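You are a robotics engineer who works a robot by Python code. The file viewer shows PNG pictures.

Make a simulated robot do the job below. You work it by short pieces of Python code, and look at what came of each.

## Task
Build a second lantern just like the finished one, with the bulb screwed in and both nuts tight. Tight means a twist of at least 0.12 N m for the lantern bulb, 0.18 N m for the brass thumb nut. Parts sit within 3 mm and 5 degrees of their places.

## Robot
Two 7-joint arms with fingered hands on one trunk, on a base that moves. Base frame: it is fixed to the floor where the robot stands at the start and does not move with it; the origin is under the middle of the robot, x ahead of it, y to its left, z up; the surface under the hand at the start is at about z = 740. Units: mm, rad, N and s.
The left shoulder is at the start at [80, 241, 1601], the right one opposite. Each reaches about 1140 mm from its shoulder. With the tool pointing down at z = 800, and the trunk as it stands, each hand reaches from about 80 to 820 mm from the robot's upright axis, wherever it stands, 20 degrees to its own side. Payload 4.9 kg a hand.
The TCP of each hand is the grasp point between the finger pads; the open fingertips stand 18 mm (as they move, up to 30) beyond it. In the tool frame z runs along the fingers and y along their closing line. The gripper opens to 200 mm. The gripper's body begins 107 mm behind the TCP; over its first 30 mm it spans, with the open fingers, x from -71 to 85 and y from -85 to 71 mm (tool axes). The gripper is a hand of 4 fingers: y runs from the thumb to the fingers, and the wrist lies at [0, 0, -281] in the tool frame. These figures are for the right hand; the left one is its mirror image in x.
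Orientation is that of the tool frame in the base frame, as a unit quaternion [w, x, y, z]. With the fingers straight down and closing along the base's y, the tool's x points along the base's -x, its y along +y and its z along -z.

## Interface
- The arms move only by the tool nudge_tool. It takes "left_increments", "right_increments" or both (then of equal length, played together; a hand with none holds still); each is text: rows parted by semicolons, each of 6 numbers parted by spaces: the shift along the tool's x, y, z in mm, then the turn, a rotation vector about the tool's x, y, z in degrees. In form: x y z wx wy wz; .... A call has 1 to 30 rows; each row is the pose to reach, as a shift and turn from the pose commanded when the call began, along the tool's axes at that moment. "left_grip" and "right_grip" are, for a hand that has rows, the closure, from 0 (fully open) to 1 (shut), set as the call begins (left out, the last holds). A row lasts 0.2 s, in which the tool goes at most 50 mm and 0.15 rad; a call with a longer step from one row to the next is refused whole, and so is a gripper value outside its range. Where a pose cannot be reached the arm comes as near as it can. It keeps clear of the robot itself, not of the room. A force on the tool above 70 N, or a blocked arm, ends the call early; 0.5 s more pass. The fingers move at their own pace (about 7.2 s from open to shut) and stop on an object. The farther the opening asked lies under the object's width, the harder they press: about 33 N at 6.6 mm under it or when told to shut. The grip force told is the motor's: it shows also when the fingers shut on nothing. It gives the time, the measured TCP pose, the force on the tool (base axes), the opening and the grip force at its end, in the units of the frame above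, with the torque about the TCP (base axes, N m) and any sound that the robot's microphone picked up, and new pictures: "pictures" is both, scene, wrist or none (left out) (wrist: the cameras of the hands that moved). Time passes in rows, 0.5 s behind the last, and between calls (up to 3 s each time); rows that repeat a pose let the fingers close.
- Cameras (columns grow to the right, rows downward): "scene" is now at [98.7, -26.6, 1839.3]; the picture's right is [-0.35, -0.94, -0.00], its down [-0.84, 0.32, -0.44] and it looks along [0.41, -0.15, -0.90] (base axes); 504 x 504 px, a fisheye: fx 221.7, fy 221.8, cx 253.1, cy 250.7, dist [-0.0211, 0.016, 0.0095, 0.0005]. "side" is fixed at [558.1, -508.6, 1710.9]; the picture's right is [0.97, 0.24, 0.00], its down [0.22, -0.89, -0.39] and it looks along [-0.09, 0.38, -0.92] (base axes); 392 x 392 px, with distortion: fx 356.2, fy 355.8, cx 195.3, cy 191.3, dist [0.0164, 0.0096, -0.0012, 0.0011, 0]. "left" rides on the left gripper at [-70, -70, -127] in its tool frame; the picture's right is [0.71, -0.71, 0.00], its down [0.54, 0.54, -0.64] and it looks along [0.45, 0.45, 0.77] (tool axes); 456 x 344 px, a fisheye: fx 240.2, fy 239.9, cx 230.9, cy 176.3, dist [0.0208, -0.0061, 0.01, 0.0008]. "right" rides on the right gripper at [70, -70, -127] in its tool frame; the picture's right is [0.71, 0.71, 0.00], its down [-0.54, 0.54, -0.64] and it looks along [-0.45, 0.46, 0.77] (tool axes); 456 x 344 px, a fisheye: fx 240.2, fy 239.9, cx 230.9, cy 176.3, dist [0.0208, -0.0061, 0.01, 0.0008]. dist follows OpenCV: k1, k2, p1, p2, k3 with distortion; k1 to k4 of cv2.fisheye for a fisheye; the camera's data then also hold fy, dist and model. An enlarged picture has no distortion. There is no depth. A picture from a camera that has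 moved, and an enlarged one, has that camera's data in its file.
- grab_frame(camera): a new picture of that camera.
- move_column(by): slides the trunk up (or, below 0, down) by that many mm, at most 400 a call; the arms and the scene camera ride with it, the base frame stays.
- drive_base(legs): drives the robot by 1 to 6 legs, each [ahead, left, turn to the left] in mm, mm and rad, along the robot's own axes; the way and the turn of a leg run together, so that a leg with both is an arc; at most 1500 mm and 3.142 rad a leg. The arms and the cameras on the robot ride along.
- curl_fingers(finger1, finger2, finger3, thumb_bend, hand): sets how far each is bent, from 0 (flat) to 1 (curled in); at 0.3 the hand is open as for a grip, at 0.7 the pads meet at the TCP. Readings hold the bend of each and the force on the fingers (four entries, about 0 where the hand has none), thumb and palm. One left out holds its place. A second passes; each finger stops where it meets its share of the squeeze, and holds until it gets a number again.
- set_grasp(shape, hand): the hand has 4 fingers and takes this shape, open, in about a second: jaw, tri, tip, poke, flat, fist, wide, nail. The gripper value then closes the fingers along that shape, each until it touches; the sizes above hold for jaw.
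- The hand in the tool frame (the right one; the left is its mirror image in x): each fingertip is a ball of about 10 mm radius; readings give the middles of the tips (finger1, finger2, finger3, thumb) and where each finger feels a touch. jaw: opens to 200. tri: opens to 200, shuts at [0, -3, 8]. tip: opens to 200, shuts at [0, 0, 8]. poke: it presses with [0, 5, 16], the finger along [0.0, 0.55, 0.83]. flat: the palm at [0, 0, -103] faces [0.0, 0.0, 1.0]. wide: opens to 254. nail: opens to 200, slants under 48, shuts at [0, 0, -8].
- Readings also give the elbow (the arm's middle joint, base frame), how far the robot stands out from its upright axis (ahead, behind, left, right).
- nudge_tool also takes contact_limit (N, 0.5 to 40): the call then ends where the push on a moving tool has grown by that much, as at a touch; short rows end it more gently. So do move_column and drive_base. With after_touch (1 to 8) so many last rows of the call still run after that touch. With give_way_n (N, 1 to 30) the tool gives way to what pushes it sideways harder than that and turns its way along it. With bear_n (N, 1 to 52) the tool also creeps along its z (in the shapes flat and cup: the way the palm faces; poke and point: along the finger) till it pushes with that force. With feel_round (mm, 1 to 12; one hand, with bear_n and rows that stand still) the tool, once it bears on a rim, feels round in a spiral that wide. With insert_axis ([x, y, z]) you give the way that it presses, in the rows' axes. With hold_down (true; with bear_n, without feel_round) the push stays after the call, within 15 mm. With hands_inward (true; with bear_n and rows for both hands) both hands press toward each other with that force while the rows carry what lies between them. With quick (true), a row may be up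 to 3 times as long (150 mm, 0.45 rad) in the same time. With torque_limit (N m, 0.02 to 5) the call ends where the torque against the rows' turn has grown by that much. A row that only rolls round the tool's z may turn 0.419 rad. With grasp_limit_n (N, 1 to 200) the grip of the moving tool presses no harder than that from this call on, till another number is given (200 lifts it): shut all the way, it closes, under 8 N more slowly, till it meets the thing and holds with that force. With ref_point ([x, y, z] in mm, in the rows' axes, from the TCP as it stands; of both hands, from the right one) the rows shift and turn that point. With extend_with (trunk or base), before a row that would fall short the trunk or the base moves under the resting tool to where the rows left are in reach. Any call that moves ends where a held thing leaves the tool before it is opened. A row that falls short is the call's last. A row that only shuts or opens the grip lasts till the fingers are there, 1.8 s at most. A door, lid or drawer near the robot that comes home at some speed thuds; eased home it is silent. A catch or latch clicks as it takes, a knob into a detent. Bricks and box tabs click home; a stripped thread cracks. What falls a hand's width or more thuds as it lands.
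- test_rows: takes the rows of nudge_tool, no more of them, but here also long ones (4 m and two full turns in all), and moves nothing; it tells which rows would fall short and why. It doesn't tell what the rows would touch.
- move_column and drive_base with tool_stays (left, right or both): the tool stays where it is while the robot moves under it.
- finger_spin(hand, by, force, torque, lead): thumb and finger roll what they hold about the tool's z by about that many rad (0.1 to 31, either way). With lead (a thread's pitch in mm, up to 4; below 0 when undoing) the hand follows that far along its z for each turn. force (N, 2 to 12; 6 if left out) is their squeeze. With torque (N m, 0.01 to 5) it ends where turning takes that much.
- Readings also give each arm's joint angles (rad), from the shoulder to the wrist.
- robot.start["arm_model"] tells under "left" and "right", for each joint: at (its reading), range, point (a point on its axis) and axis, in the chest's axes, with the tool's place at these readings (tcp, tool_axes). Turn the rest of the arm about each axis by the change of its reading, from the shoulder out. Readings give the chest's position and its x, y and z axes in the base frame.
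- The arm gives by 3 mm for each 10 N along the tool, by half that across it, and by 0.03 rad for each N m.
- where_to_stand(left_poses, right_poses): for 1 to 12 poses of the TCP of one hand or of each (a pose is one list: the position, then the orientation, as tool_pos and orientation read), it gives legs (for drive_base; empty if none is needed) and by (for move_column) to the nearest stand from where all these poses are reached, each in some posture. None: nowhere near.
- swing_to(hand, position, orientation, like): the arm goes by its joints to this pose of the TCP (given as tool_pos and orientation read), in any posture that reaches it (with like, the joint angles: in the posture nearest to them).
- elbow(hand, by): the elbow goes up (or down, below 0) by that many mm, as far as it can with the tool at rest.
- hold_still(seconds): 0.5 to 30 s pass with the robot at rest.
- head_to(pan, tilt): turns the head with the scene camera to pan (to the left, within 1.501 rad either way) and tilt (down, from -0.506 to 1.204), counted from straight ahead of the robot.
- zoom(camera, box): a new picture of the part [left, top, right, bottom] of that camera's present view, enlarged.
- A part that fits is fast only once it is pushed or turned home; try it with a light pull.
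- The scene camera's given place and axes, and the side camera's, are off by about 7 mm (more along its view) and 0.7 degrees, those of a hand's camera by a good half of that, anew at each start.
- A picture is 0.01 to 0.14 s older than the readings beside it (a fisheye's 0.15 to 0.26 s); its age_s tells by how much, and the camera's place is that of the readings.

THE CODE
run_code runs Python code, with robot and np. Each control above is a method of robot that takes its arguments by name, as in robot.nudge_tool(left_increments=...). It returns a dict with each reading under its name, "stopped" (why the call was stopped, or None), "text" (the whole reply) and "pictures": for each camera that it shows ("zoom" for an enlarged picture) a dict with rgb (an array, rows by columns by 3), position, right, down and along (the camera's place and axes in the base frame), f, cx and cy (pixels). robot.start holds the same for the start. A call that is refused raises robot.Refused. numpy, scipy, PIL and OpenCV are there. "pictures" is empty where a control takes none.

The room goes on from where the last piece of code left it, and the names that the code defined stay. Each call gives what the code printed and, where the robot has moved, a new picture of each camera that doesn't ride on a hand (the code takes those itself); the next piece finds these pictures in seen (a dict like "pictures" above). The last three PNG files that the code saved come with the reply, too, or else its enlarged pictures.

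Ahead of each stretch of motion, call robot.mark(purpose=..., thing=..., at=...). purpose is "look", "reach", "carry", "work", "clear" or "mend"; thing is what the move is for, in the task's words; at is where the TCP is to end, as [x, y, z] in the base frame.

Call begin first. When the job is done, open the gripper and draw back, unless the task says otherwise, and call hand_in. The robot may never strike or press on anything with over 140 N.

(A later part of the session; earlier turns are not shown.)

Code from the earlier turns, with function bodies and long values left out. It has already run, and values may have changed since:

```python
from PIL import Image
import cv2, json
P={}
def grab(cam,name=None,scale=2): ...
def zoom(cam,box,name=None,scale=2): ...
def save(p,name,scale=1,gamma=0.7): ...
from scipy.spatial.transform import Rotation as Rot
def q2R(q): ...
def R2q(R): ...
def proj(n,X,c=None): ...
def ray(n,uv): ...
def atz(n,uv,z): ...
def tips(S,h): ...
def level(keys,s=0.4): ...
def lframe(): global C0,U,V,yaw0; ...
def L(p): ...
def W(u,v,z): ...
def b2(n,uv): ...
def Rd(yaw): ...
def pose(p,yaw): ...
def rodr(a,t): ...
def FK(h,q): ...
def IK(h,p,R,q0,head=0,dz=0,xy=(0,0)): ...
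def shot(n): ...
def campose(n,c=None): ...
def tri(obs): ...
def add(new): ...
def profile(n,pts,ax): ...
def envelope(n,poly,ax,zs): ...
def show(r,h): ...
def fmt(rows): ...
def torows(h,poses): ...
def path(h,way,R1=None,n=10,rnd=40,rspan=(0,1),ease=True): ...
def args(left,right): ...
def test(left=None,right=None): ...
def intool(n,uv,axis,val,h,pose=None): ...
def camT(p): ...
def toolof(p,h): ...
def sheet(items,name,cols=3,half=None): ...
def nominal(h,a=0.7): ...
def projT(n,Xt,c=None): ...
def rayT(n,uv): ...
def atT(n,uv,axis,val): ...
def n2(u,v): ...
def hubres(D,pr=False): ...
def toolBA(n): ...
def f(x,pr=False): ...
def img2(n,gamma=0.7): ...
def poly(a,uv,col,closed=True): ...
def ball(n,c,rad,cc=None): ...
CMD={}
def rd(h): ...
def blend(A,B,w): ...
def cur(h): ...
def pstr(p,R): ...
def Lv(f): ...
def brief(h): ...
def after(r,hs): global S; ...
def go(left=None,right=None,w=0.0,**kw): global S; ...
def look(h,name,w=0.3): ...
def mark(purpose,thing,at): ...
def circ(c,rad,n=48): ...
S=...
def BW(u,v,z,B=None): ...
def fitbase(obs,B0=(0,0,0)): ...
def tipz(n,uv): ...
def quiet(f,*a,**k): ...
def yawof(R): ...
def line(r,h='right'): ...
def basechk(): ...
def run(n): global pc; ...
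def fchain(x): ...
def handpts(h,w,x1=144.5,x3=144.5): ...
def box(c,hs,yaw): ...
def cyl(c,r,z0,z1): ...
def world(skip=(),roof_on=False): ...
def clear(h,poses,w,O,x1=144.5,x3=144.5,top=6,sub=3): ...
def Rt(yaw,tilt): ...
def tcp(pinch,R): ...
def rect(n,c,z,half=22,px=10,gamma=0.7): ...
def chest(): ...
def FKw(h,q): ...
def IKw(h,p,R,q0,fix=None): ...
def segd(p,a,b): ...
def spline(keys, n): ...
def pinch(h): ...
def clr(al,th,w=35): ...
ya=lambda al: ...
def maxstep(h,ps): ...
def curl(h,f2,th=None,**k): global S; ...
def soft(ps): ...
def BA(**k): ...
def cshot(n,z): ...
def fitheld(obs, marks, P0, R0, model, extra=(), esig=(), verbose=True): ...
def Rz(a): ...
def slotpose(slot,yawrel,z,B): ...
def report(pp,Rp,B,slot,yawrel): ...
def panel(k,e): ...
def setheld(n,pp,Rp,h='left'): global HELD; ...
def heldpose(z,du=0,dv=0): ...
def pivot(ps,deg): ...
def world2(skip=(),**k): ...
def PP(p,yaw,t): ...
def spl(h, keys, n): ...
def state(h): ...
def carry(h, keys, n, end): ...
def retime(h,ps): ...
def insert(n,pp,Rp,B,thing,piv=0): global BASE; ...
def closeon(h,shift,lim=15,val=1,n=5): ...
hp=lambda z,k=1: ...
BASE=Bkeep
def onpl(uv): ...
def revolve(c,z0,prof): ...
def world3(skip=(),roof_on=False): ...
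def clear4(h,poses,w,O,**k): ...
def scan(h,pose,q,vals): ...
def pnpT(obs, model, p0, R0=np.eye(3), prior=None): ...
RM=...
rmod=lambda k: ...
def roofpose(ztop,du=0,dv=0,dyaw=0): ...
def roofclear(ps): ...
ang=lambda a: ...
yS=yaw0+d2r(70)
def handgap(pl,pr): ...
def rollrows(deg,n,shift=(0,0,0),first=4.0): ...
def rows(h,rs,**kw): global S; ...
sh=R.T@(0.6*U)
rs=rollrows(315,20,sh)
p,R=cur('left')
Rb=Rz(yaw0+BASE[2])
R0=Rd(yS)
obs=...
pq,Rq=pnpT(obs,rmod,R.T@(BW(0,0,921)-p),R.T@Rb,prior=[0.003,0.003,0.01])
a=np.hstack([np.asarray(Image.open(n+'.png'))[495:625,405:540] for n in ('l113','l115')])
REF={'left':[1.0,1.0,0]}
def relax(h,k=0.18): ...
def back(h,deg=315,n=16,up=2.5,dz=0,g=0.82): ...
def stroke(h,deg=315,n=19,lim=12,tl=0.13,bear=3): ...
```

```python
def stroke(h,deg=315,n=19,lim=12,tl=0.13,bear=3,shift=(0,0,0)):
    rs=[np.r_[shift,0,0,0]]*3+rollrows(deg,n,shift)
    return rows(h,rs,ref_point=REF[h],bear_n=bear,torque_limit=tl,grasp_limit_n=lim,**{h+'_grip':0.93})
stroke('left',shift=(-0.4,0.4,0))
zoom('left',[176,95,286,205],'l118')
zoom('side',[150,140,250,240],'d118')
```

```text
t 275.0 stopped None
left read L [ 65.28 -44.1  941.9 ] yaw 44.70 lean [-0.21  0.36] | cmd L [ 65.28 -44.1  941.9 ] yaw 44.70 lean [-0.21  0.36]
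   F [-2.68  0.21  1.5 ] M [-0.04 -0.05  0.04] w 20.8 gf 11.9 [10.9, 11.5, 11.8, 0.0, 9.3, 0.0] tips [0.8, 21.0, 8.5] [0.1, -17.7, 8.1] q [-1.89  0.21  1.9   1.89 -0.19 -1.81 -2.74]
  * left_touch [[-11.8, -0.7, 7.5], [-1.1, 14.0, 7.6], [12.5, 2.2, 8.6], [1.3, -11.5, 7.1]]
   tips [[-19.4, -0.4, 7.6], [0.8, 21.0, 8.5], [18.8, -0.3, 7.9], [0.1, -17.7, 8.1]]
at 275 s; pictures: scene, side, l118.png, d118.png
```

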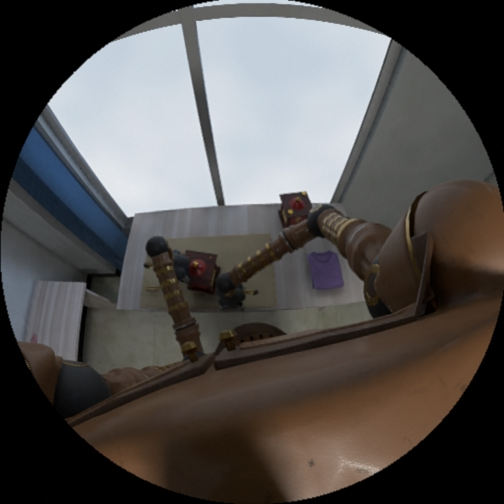

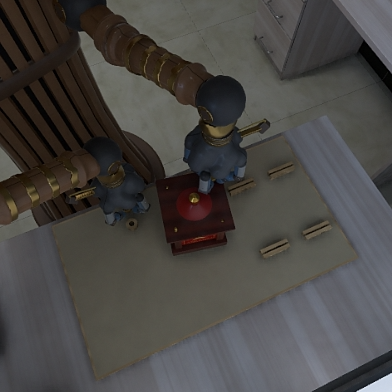

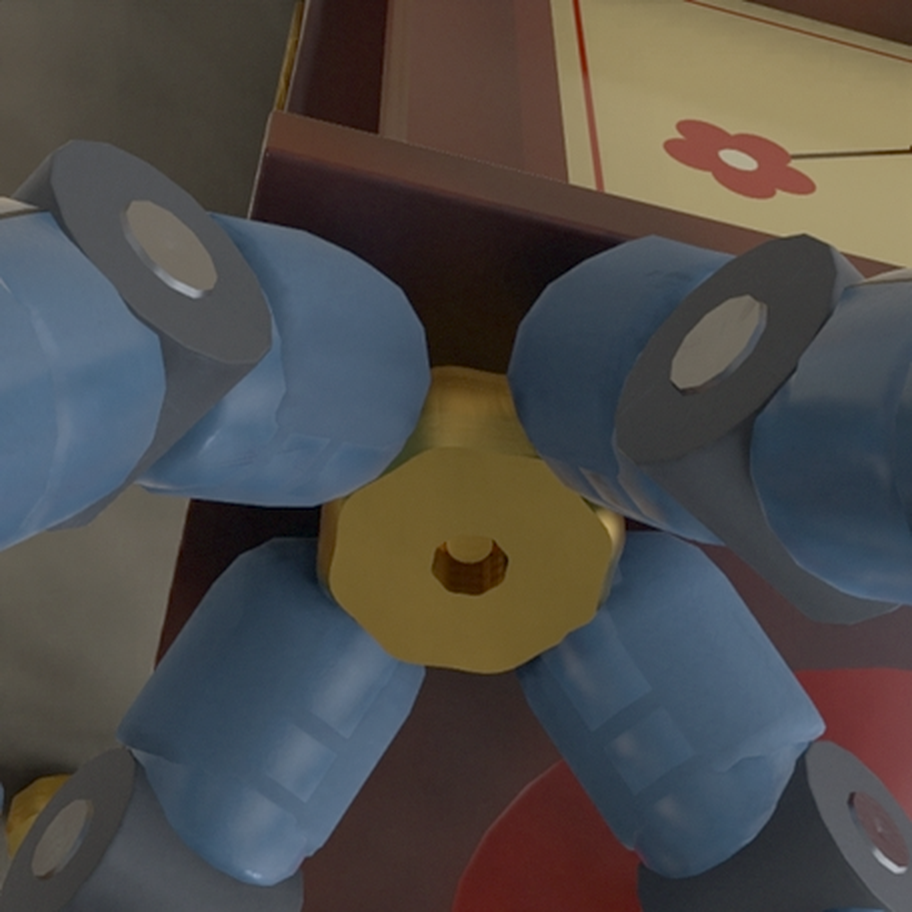

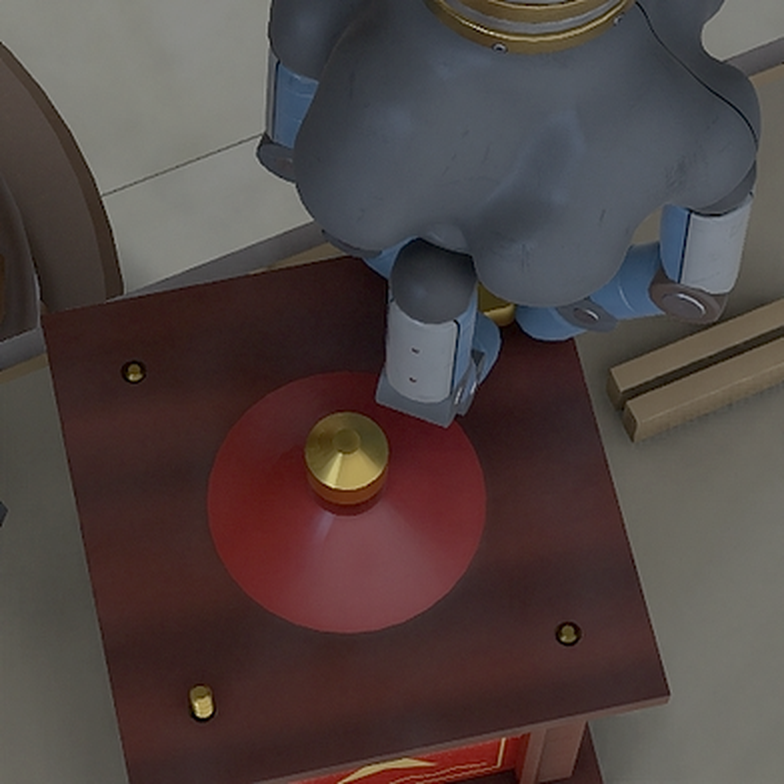

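```python
def back(h,deg=315,n=17,up=3,dz=0,g=0.82,shift=(0,0,0)):
    t=np.arange(1,n+1)/n; s=0.7*t+0.3*(3*t**2-2*t**3); x,y=shift[:2]
    rs=[np.zeros(6),np.r_[x,y,-up,0,0,-7]]+[np.r_[x,y,-up,0,0,-7-(deg-14)*k] for k in s]+[np.r_[x,y,dz,0,0,-deg]]
    return rows(h,rs,ref_point=REF[h],**{h+'_grip':g})
REF['left']=[0.6,1.0,0]
back('left',353,dz=-1.5,up=3.5,shift=relax('left'))
if not S['stopped']: stroke('left',357,n=21)
zoom('left',[176,95,286,205],'l119')
zoom('side',[150,140,250,240],'d119')
```

```text
t 280.3 stopped None
left read L [ 63.83 -45.34 943.2 ] yaw 38.03 lean [0.   0.11] | cmd L [ 63.83 -45.34 943.2 ] yaw 38.03 lean [0.   0.11]
   F [-0.72  0.45 -0.5 ] M [0.01 0.03 0.01] w 36.2 gf 0.1 [0.0, 0.1, 0.0, 0.0, 0.1, 0.0] tips [-0.1, 27.7, 8.0] [-0.1, -27.9, 8.0] q [-1.    1.36  2.34  1.9  -1.03 -0.95  2.34]
   tips [[-27.7, -0.4, 8.9], [-0.1, 27.7, 8.0], [28.4, 0.0, 7.9], [-0.1, -27.9, 8.0]]
t 287.8 stopped None
left read L [ 63.73 -45.54 940.4 ] yaw 40.96 lean [0. 0.] | cmd L [ 63.73 -45.54 940.4 ] yaw 40.96 lean [0. 0.]
   F [-0.53 -1.29  1.7 ] M [ 0.04 -0.01  0.04] w 24.5 gf 11.2 [10.0, 10.7, 11.4, 0.1, 7.6, 0.0] tips [-0.2, 18.3, 7.9] [-0.4, -20.4, 7.5] q [-1.89  0.2   1.9   1.89 -0.2  -1.81 -2.8 ]
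  * left_touch [[-12.6, -2.3, 6.1], [-0.6, 13.2, 6.8], [14.2, 2.0, 6.1], [1.4, -12.1, 6.6]]
   tips [[-19.5, -0.2, 6.7], [-0.2, 18.3, 7.9], [20.0, -0.2, 6.9], [-0.4, -20.4, 7.5]]
at 288 s; pictures: scene, side, l119.png, d119.png
```

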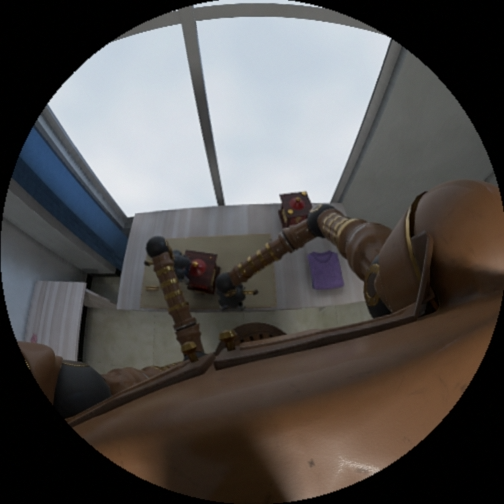

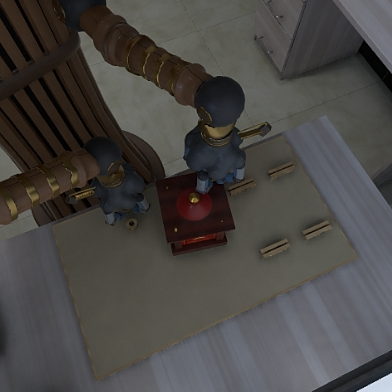

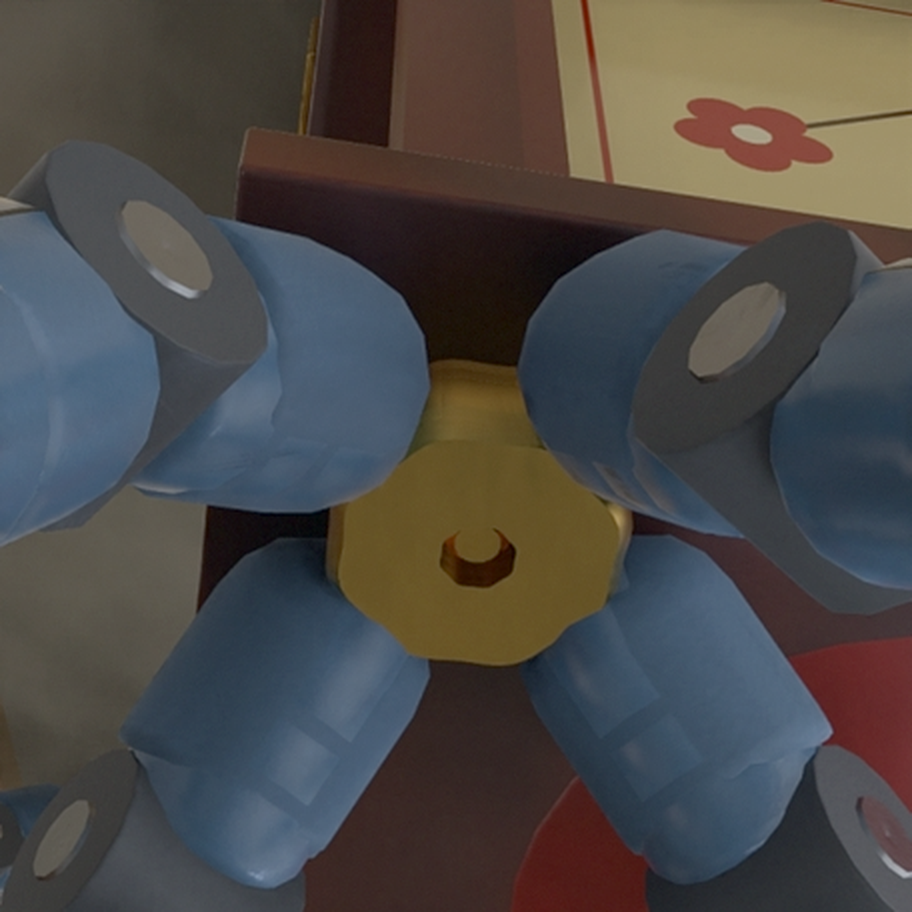

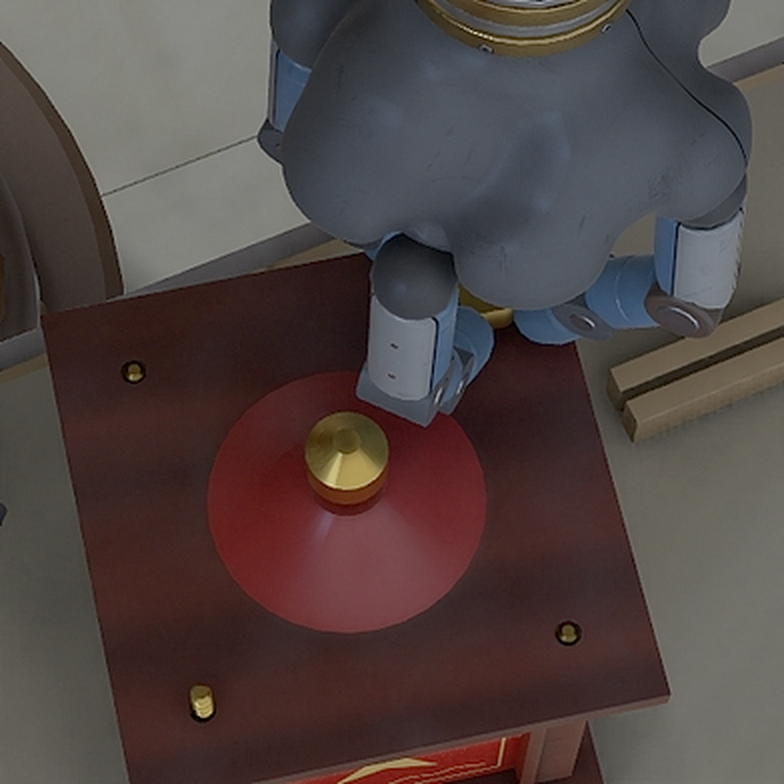

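```python
def stroke2(h,deg=360,n=21,lim=6,tl=0.13,push=0.6,shift=(0,0,0)):
    sh=np.array(shift,float); rs=[np.r_[sh,0,0,0]]*3+rollrows(deg,n,sh+[0,0,push])
    return rows(h,rs,ref_point=REF[h],torque_limit=tl,grasp_limit_n=lim,**{h+'_grip':0.93})
REF['left']=[0.8,0.8,0]
back('left',356,dz=-1.7,up=4,shift=relax('left'))
zoom('left',[176,95,286,205],'l120')
if not S['stopped']: stroke2('left',357)
zoom('left',[176,95,286,205],'l121')
zoom('side',[150,140,250,240],'d121')
```

```text
t 293.2 stopped None
left read L [ 64.86 -44.55 942.4 ] yaw 37.20 lean [ 0.11 -0.11] | cmd L [ 64.86 -44.55 942.4 ] yaw 37.20 lean [ 0.11 -0.11]
   F [0.35 0.52 0.7 ] M [-0.03  0.   -0.01] w 36.1 gf 0.0 [0.0, 0.0, 0.1, 0.1, 0.0, 0.1] tips [0.4, 28.0, 8.6] [0.0, -27.7, 9.0] q [-0.99  1.37  2.35  1.89 -1.04 -0.94  2.32]
   tips [[-26.7, -0.6, 8.6], [0.4, 28.0, 8.6], [27.0, 0.3, 8.4], [0.0, -27.7, 9.0]]
t 299.1 stopped None
left read L [ 64.22 -46.17 941.6 ] yaw 39.74 lean [-0.34  0.24] | cmd L [ 64.22 -46.17 941.6 ] yaw 39.74 lean [-0.34  0.24]
   F [-0.29 -1.1   0.5 ] M [-0.05  0.02  0.09] w 24.1 gf 6.1 [5.3, 6.1, 8.0, 0.0, 2.5, 0.0] tips [0.3, 20.2, 8.5] [0.0, -20.6, 7.1] q [-1.78  0.29  1.87  1.89 -0.28 -1.79 -2.92]
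  * left_touch [[-12.1, -1.0, 6.9], [-0.7, 13.8, 7.3], [15.0, 0.8, 11.6], [2.3, -12.2, 6.7]]
   tips [[-19.9, -0.7, 7.2], [0.3, 20.2, 8.5], [21.4, 1.3, 7.8], [0.0, -20.6, 7.1]]
at 299 s; pictures: scene, side, l120.png, l121.png, d121.png
```

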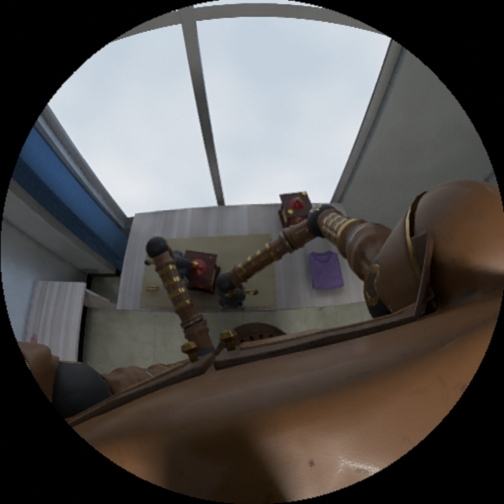

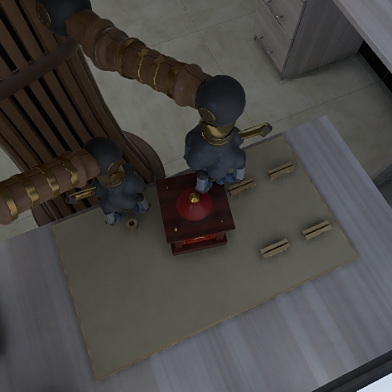

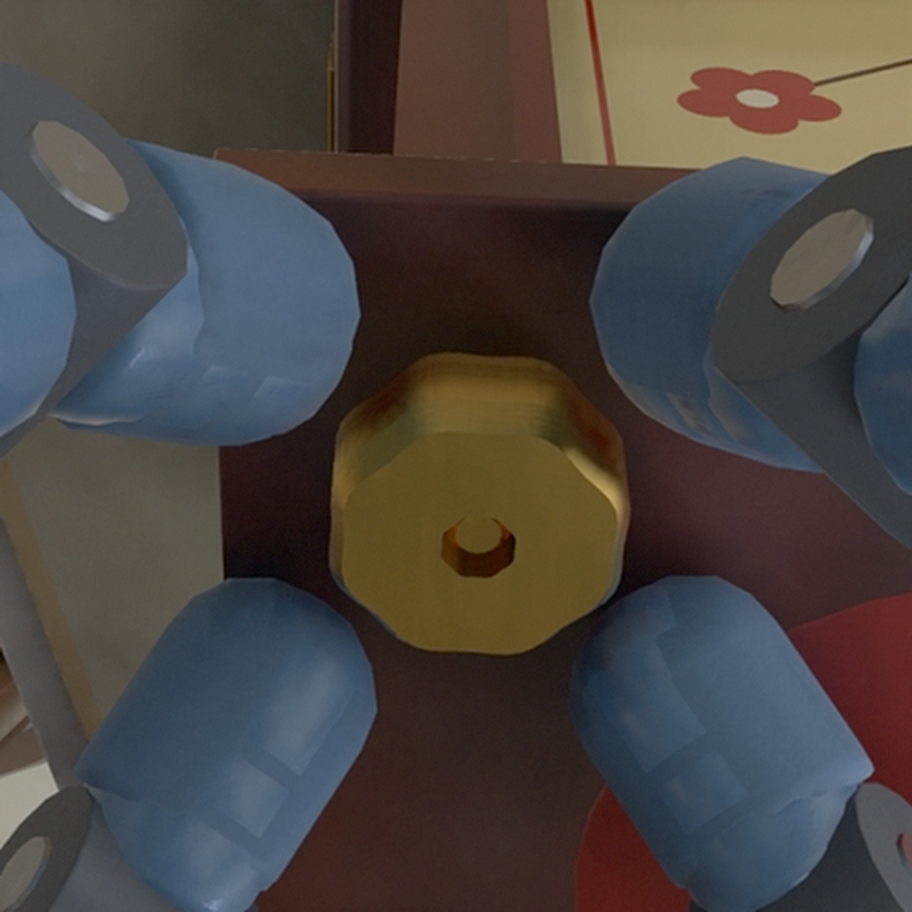

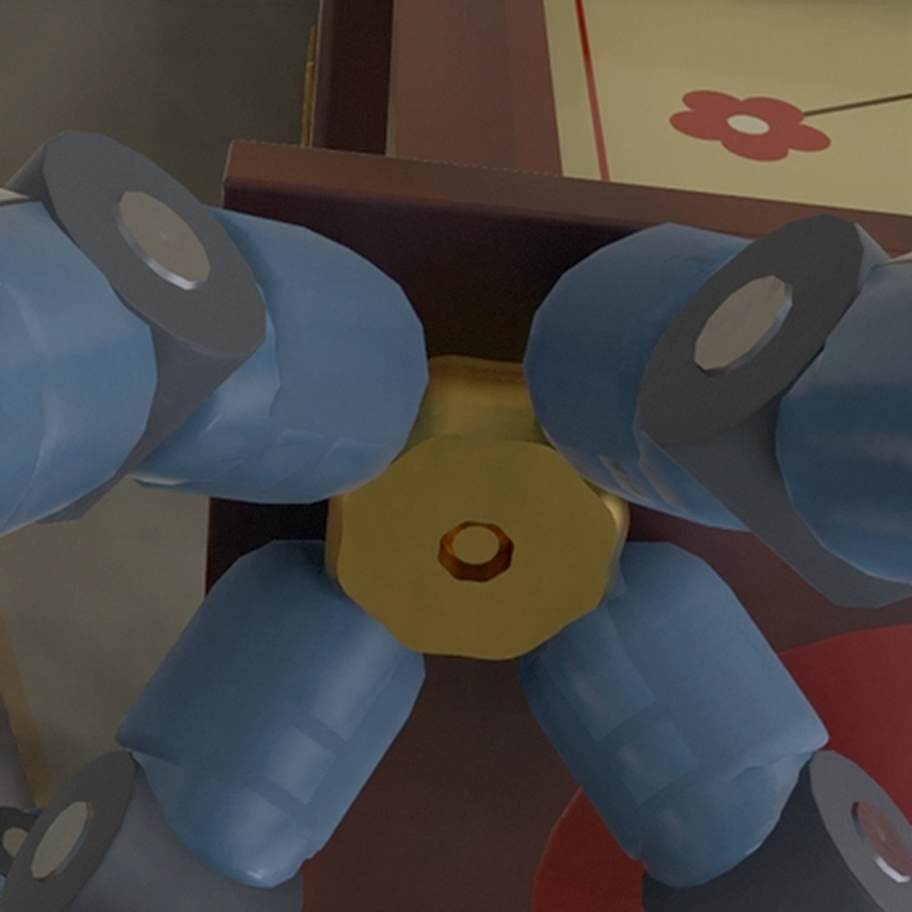

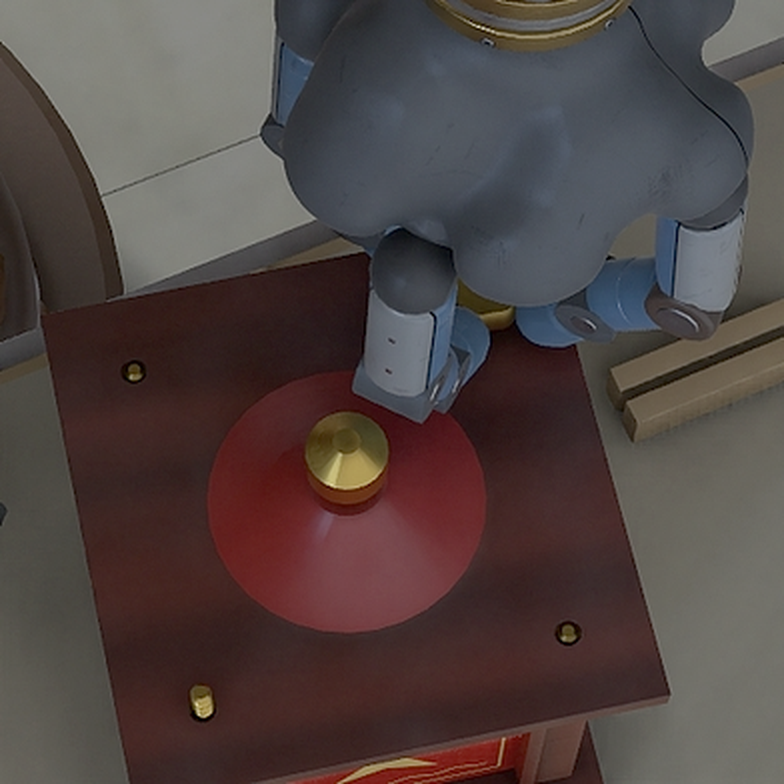

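```python
back('left',355,dz=-0.8,up=4,shift=relax('left'))
if not S['stopped']:
    rs=[np.zeros(6)]*3+[np.r_[0,0,0,0,0,a] for a in np.cumsum([5,10]+[13.7]*25)]
    rows('left',rs,ref_point=REF['left'],torque_limit=0.125,grasp_limit_n=5,left_grip=0.93)
zoom('left',[176,95,286,205],'l122')
zoom('side',[150,140,250,240],'d122')
```

```text
t 304.4 stopped None
left read L [ 65.04 -44.29 942.2 ] yaw 34.91 lean [0. 0.] | cmd L [ 65.04 -44.29 942.2 ] yaw 34.91 lean [0. 0.]
   F [0.3 0.1 0.6] M [ 0.   -0.04 -0.01] w 35.7 gf 0.1 [0.4, 0.1, 0.0, 0.1, 0.0, 0.0] tips [-0.1, 28.1, 7.3] [-0.6, -28.3, 8.3] q [-0.95  1.41  2.39  1.89 -1.06 -0.89  2.24]
  * left_touch [[-25.8, 0.2, 20.5], None, None, None]
   tips [[-28.0, -0.5, 9.4], [-0.1, 28.1, 7.3], [27.6, 0.4, 8.2], [-0.6, -28.3, 8.3]]
t 313.3 stopped stopped in row 30 (left hand): the torque grew by the amount asked; the commanded pose is now the measured one
left read L [ 64.66 -44.45 943.2 ] yaw 37.61 lean [-0.11  0.46] | cmd L [ 64.66 -44.45 943.2 ] yaw 37.61 lean [-0.11  0.46]
   F [-0.44  2.06  0.  ] M [-0.04 -0.01  0.07] w 23.8 gf 5.3 [2.8, 3.9, 4.8, 0.0, 2.9, 0.0] tips [-2.0, 21.2, 6.9] [-0.7, -20.3, 8.5] q [-1.77  0.31  1.87  1.9  -0.29 -1.78 -2.98]
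  * left_touch [[-13.5, -0.4, 8.4], [1.0, 13.8, 7.7], [12.8, 0.4, 7.0], [-1.1, -12.4, 7.8]]
  * stopped in row 30 (left hand) the torque grew by the amount asked; the commanded pose is now the measured one
   tips [[-19.8, -3.0, 8.4], [-2.0, 21.2, 6.9], [21.0, -0.9, 7.5], [-0.7, -20.3, 8.5]]
at 313 s; pictures: scene, side, l122.png, d122.png
```

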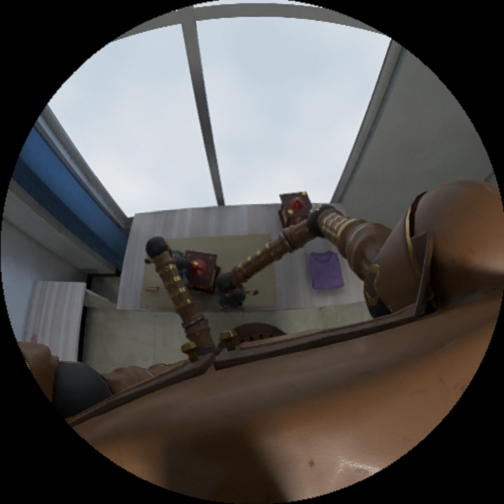

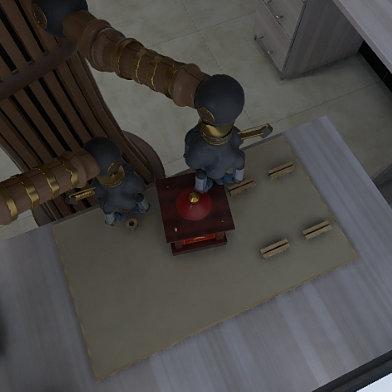

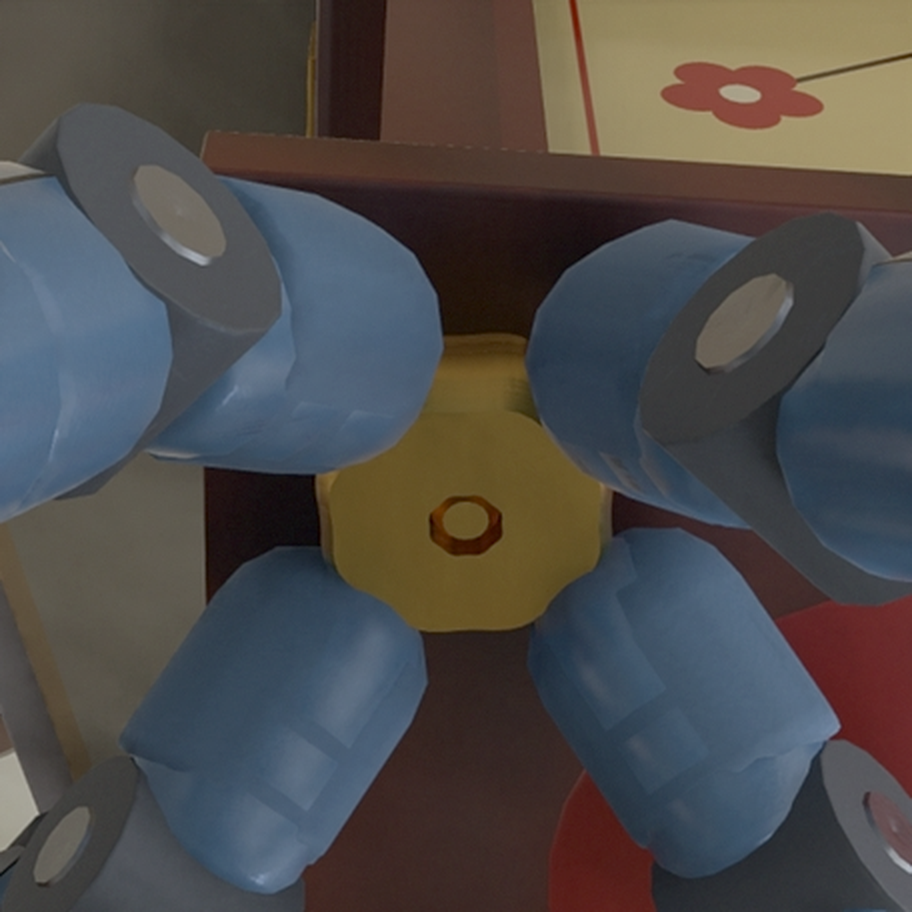

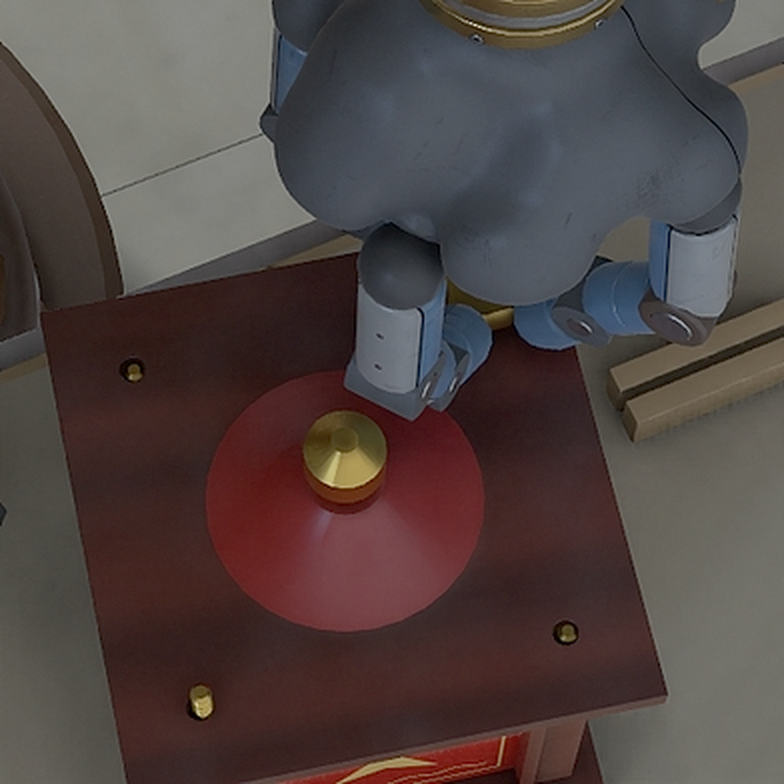

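```python
for n,c,hc in (('l120',(215,193),(479,547)),('l121',(222,181),(476,551)),('l122',(203,172),(466,525)),('l119',(240,170),(478,557))):
    out=[]
    for z in (19,20,21,22,23):
        a=atT(n,c,2,z); b=atT(n,hc,2,z-14.5); out.append((z,np.round(b[:2],2).tolist(),round(float(np.linalg.norm((a-b)[:2])),2)))
    print(n,out)
zoom('left',[120,60,340,280],'l123')
```

```text
l120 [(19, [0.2, -0.53], 33.63), (20, [0.73, -0.02], 33.92), (21, [1.27, 0.49], 34.21), (22, [1.8, 1.0], 34.5), (23, [2.33, 1.51], 34.79)]
l121 [(19, [0.32, -0.05], 34.2), (20, [0.85, 0.46], 34.5), (21, [1.39, 0.98], 34.79), (22, [1.92, 1.49], 35.09), (23, [2.45, 2.0], 35.39)]
l122 [(19, [-2.22, -1.38], 33.09), (20, [-1.71, -0.88], 33.37), (21, [-1.19, -0.37], 33.66), (22, [-0.68, 0.13], 33.94), (23, [-0.17, 0.63], 34.23)]
l119 [(19, [0.9, 0.28], 34.69), (20, [1.43, 0.8], 34.99), (21, [1.97, 1.31], 35.3), (22, [2.51, 1.83], 35.6), (23, [3.05, 2.34], 35.9)]
at 313 s; pictures: l123.png
```

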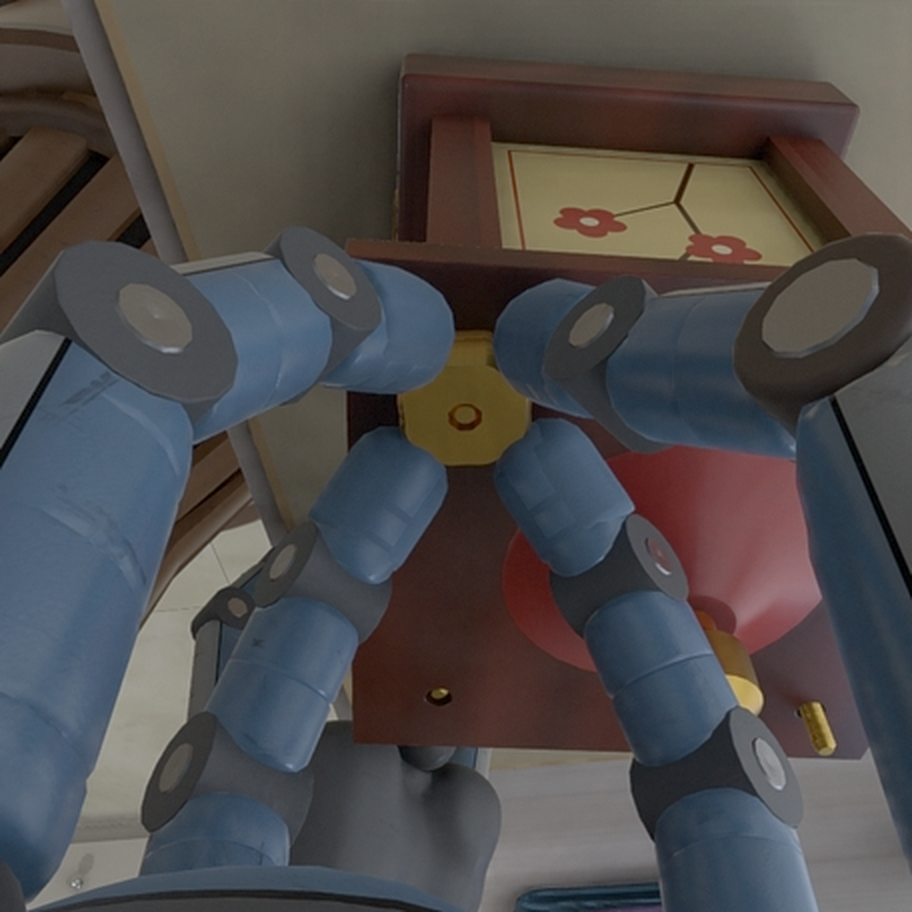

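```python
p,R=cur('left')
obs=[('l123',k,uv) for k,uv in dict(cNL=(346,258),hNR=(439,696),cNR=(352,742),cFR=(862,758),hFR=(808,712)).items()]+[('l122','cNL',(203,172))]
pq,Rq=pnpT(obs,rmod,R.T@(BW(0,0,921)-p),R.T@Rb,prior=[0.004,0.004,0.05]); hN=pq+Rq@rmod('hNL'); print('hole',hN,'nut',atT('l122',(466,525),2,hN[2]-14.5))
```

```text
res [-0.1 -0.8 -0.7  1.   1.6  0.2 -2.5  1.1  1.8 -1.5 -0.1  0.1  0.9  0.2  0.1] 
 p [77.84  5.95 23.04] rot deg [0.21 0.04 0.21]
hole [ 0.28  0.08 22.59] nut [-0.38  0.43  8.09]
at 313 s; pictures: none, as the robot has not moved
```

```python
REF['left']=[-0.4,0.4,0]
c=np.array([-0.4,0.4,0])+relax('left',0.15); want=np.array([0.6,0.7,0])
Q=Rot.from_euler('z',-135,degrees=True).as_matrix(); ref=np.array(REF['left'])
sh=c-ref-Q@(want-ref)
back('left',135,n=7,up=2,dz=1.9,shift=sh)
print(S['left_touch'])
zoom('left',[176,95,286,205],'l124')
REF['left']=[0.6,0.7,0]
def tighten(h,tl=0.225,lim=20,step=1.5):
    rs=[np.zeros(6)]*3+[np.r_[0,0,0,0,0,step*(i+1)] for i in range(27)]
    return rows(h,rs,ref_point=REF[h],torque_limit=tl,grasp_limit_n=lim,**{h+'_grip':0.97})
if not S['stopped']: tighten('left')
zoom('left',[176,95,286,205],'l125')
zoom('side',[150,140,250,240],'d125')
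```

```text
t 316.5 stopped None
left read L [ 63.93 -45.14 941.7 ] yaw -187.41 lean [-0.28  0.38] | cmd L [ 63.93 -45.14 941.7 ] yaw -187.41 lean [-0.28  0.38]
   F [-0.15  0.52  0.7 ] M [-0.02 -0.01 -0.01] w 36.2 gf 0.0 [0.3, 0.1, 0.1, 0.0, 0.0, 0.0] tips [0.5, 27.8, 7.6] [0.2, -27.9, 7.9] q [-1.34  0.94  2.06  1.9  -0.79 -1.4  -1.24]
  * left_touch [[-25.1, -5.9, 18.9], None, None, None]
   tips [[-27.4, -0.5, 7.9], [0.5, 27.8, 7.6], [27.9, 0.7, 8.5], [0.2, -27.9, 7.9]]
[[-25.1, -5.9, 18.9], None, None, None]
t 321.8 stopped stopped in row 18 (left hand): the torque grew by the amount asked; the commanded pose is now the measured one
left read L [ 64.81 -45.47 941.1 ] yaw -206.65 lean [0.36 0.5 ] | cmd L [ 64.81 -45.47 941.1 ] yaw -206.65 lean [0.36 0.5 ]
   F [0.89 1.31 0.3 ] M [0.05 0.05 0.25] w 23.4 gf 20.0 [17.1, 15.1, 18.5, 0.0, 17.3, 0.0] tips [-0.9, 18.6, 6.3] [-0.1, -17.4, 6.6] q [-1.4   0.85  2.02  1.9  -0.74 -1.46 -1.5 ]
  * left_touch [[-12.4, 1.0, 7.7], [1.0, 11.2, 6.1], [12.1, -0.3, 6.7], [-0.8, -13.2, 9.2]]
  * stopped in row 18 (left hand) the torque grew by the amount asked; the commanded pose is now the measured one
   tips [[-19.1, 0.9, 6.1], [-0.9, 18.6, 6.3], [18.5, 0.4, 5.8], [-0.1, -17.4, 6.6]]
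at 322 s; pictures: scene, side, l124.png, l125.png, d125.png
```

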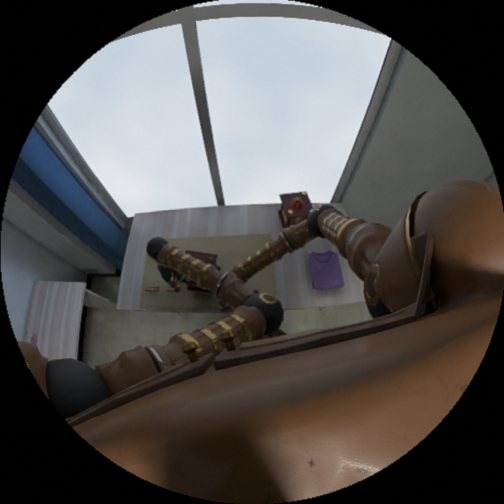

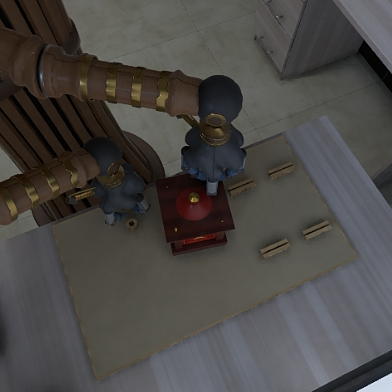

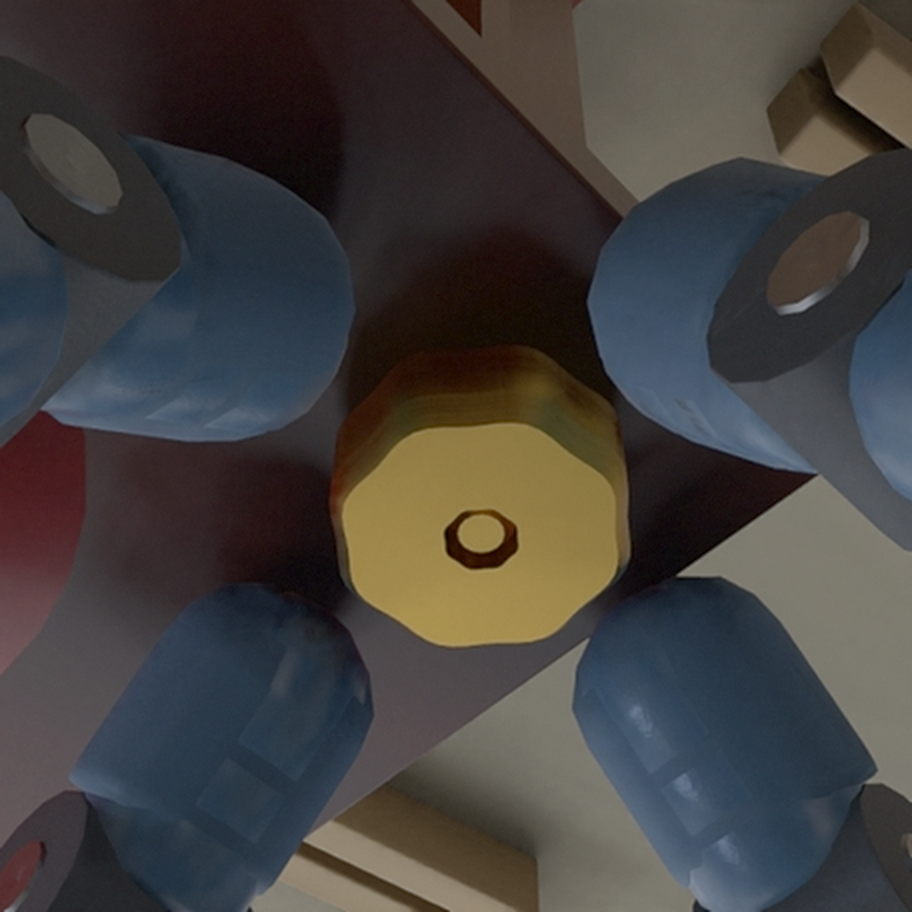

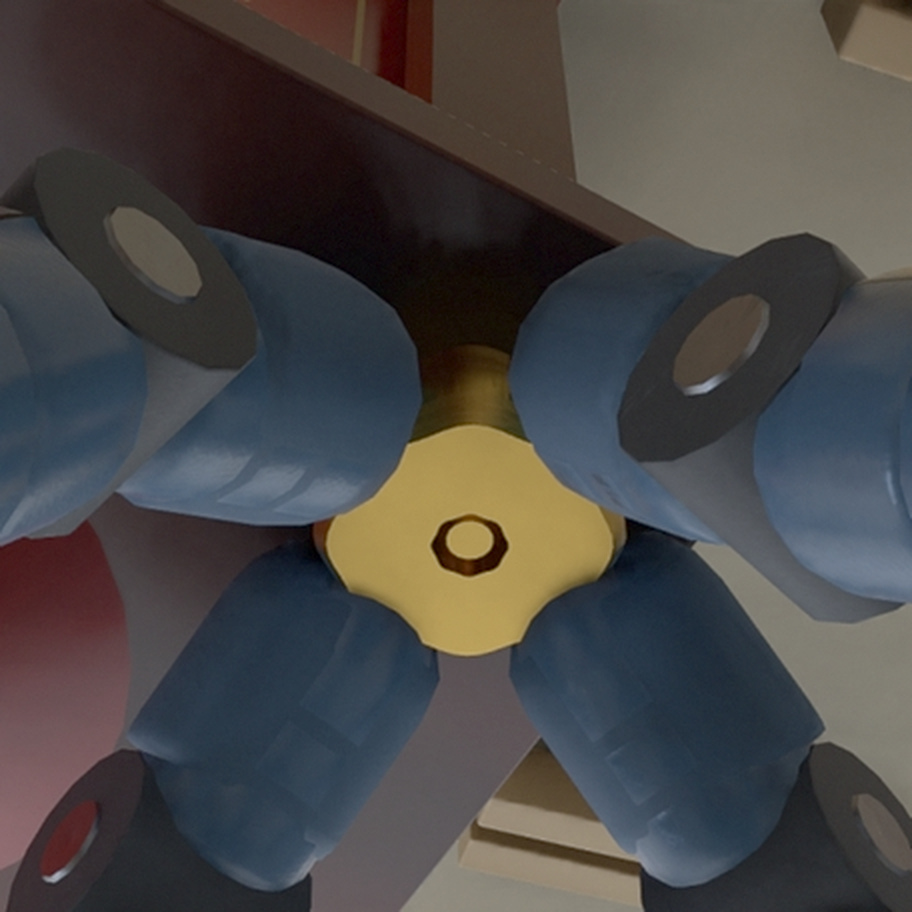

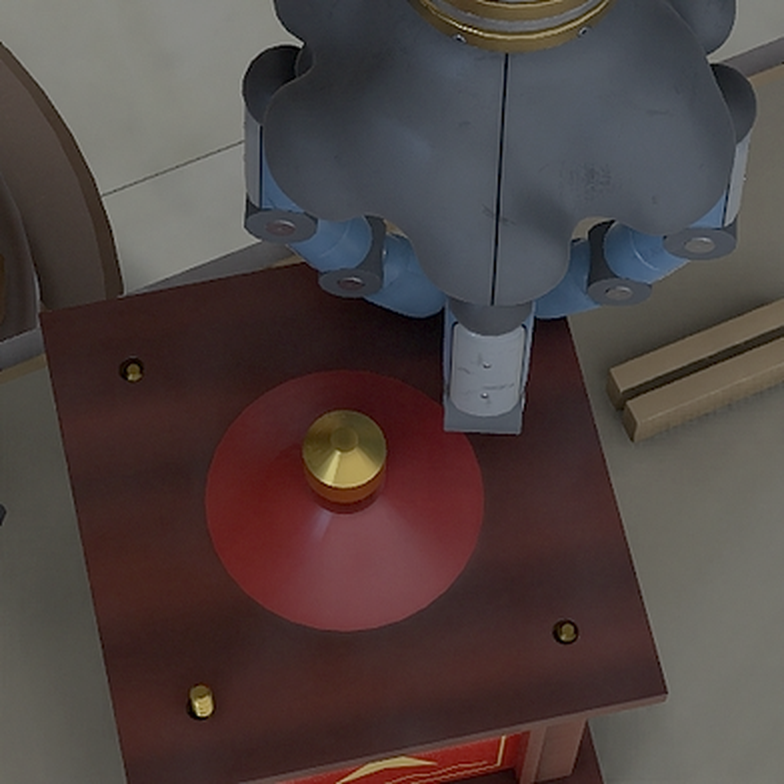

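```python
for i in range(3):
    r=robot.grab_frame(camera='left'); print({k:r[k] for k in r if 'moment' in k or k=='time_s'})
def rectT(n,c,z,ang,half=18,px=12):
    g=np.arange(-half,half,1/px); xx,yy=np.meshgrid(g,g); ca,sa=np.cos(ang),np.sin(ang)
    Q=np.c_[c[0]+ca*xx.ravel()-sa*yy.ravel(),c[1]+sa*xx.ravel()+ca*yy.ravel(),np.full(xx.size,z)]
    m=((projT(n,Q)-0.5)/2).astype(np.float32).reshape(len(g),len(g),2)
    a=((np.asarray(P[n]['rgb'])/255.)**0.7*255).astype(np.uint8); return cv2.remap(a,m[...,0],m[...,1],cv2.INTER_CUBIC)
def edgeang(n,a,b,z=20.5):
    d=atT(n,b,2,z)-atT(n,a,2,z); return np.arctan2(d[1],d[0])
a1=edgeang('l124',(410,5),(610,225)); a2=edgeang('l125',(205,2),(612,245)); print(np.degrees([a1,a2,a2-a1]))
ims=[rectT('l124',atT('l124',(481,539),2,6),6,a1),rectT('l125',atT('l125',(470,545),2,6),6,a2)]
Image.fromarray(np.hstack(ims+[(ims[0]//2+ims[1]//2)])).save('cmp.png')
def holeang(im,px=12):
    g=cv2.cvtColor(im,cv2.COLOR_RGB2GRAY).astype(np.float32); c=im.shape[0]/2; th=np.linspace(0,2*np.pi,360,endpoint=False); out=[]
    for r0,r1 in((2.7,3.9),(10.8,13.2)):
        rr=np.linspace(r0,r1,30)*px; v=cv2.remap(g,(c+rr[None]*np.cos(th)[:,None]).astype(np.float32),(c+rr[None]*np.sin(th)[:,None]).astype(np.float32),cv2.INTER_LINEAR).mean(1)
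        out.append(np.degrees(np.angle((v*np.exp(8j*th)).sum()))/8)
    return out
print([holeang(i) for i in ims])
```

```text
{}
{}
{}
[  3.65 -12.4  -16.05]
[[np.float64(-8.499727413290872), np.float64(13.454259720530878)], [np.float64(-9.024602145166535), np.float64(11.086812854761725)]]
at 322 s; pictures: cmp.png
```

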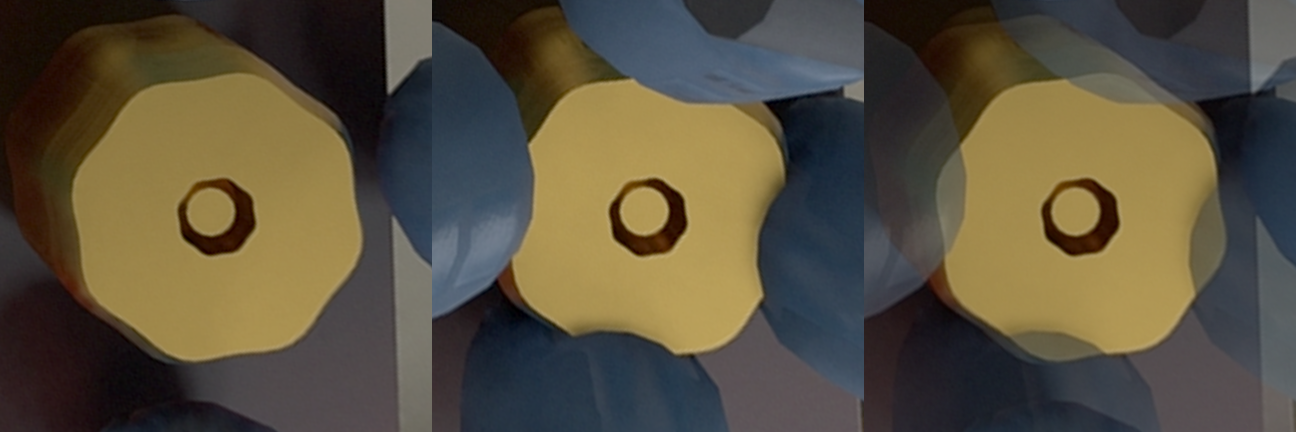

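```python
zoom('right',[176,105,286,215],'r126')
a=np.asarray(P['r111']['rgb'])[100:270,160:320].astype(np.float32).mean(2); b=np.asarray(P['r126']['rgb'])[100:270,160:320].astype(np.float32).mean(2)
d=cv2.phaseCorrelate(a,b); print(d)
if np.hypot(*d[0])<6:
    p,R=cur('right')
    ps=[(p+R@[-0.6,0.6,z],R) for z in (2.5,5.5,8,9.7,10.9,11.8)]
    mark('reach','brass thumb nut',ps[-1][0])
    go(right=ps,contact_limit=2.5); print('left M',Lv(S['left_moment']))
    zoom('right',[176,105,286,215],'r127')
```

```text
((0.11323034272071197, -2.089345854354221), 1.0170634831322565)
t 323.5 stopped None
right read L [-153.56 -122.96  768.2 ] yaw -46.15 lean [0. 0.] | cmd L [-154.65 -122.79  768.4 ] yaw -46.00 lean [0. 0.]
   F [-0.43  1.06  0.5 ] M [-0.    0.02  0.01] w 38.4 gf 0.0 [0.1, 0.1, 0.0, 0.0, 0.0, 0.0] tips [-0.8, 28.0, 7.7] [-0.4, -27.9, 8.8] q [ 0.49  0.82 -2.31  1.59  0.66 -1.07 -0.36]
  * left_touch [[-12.2, 1.4, 7.7], [-0.1, 12.3, 6.3], [11.5, 1.6, 5.6], [-0.4, -12.1, 9.0]]
left M [0.07 0.01 0.25]
at 324 s; pictures: scene, side, r126.png, r127.png
```

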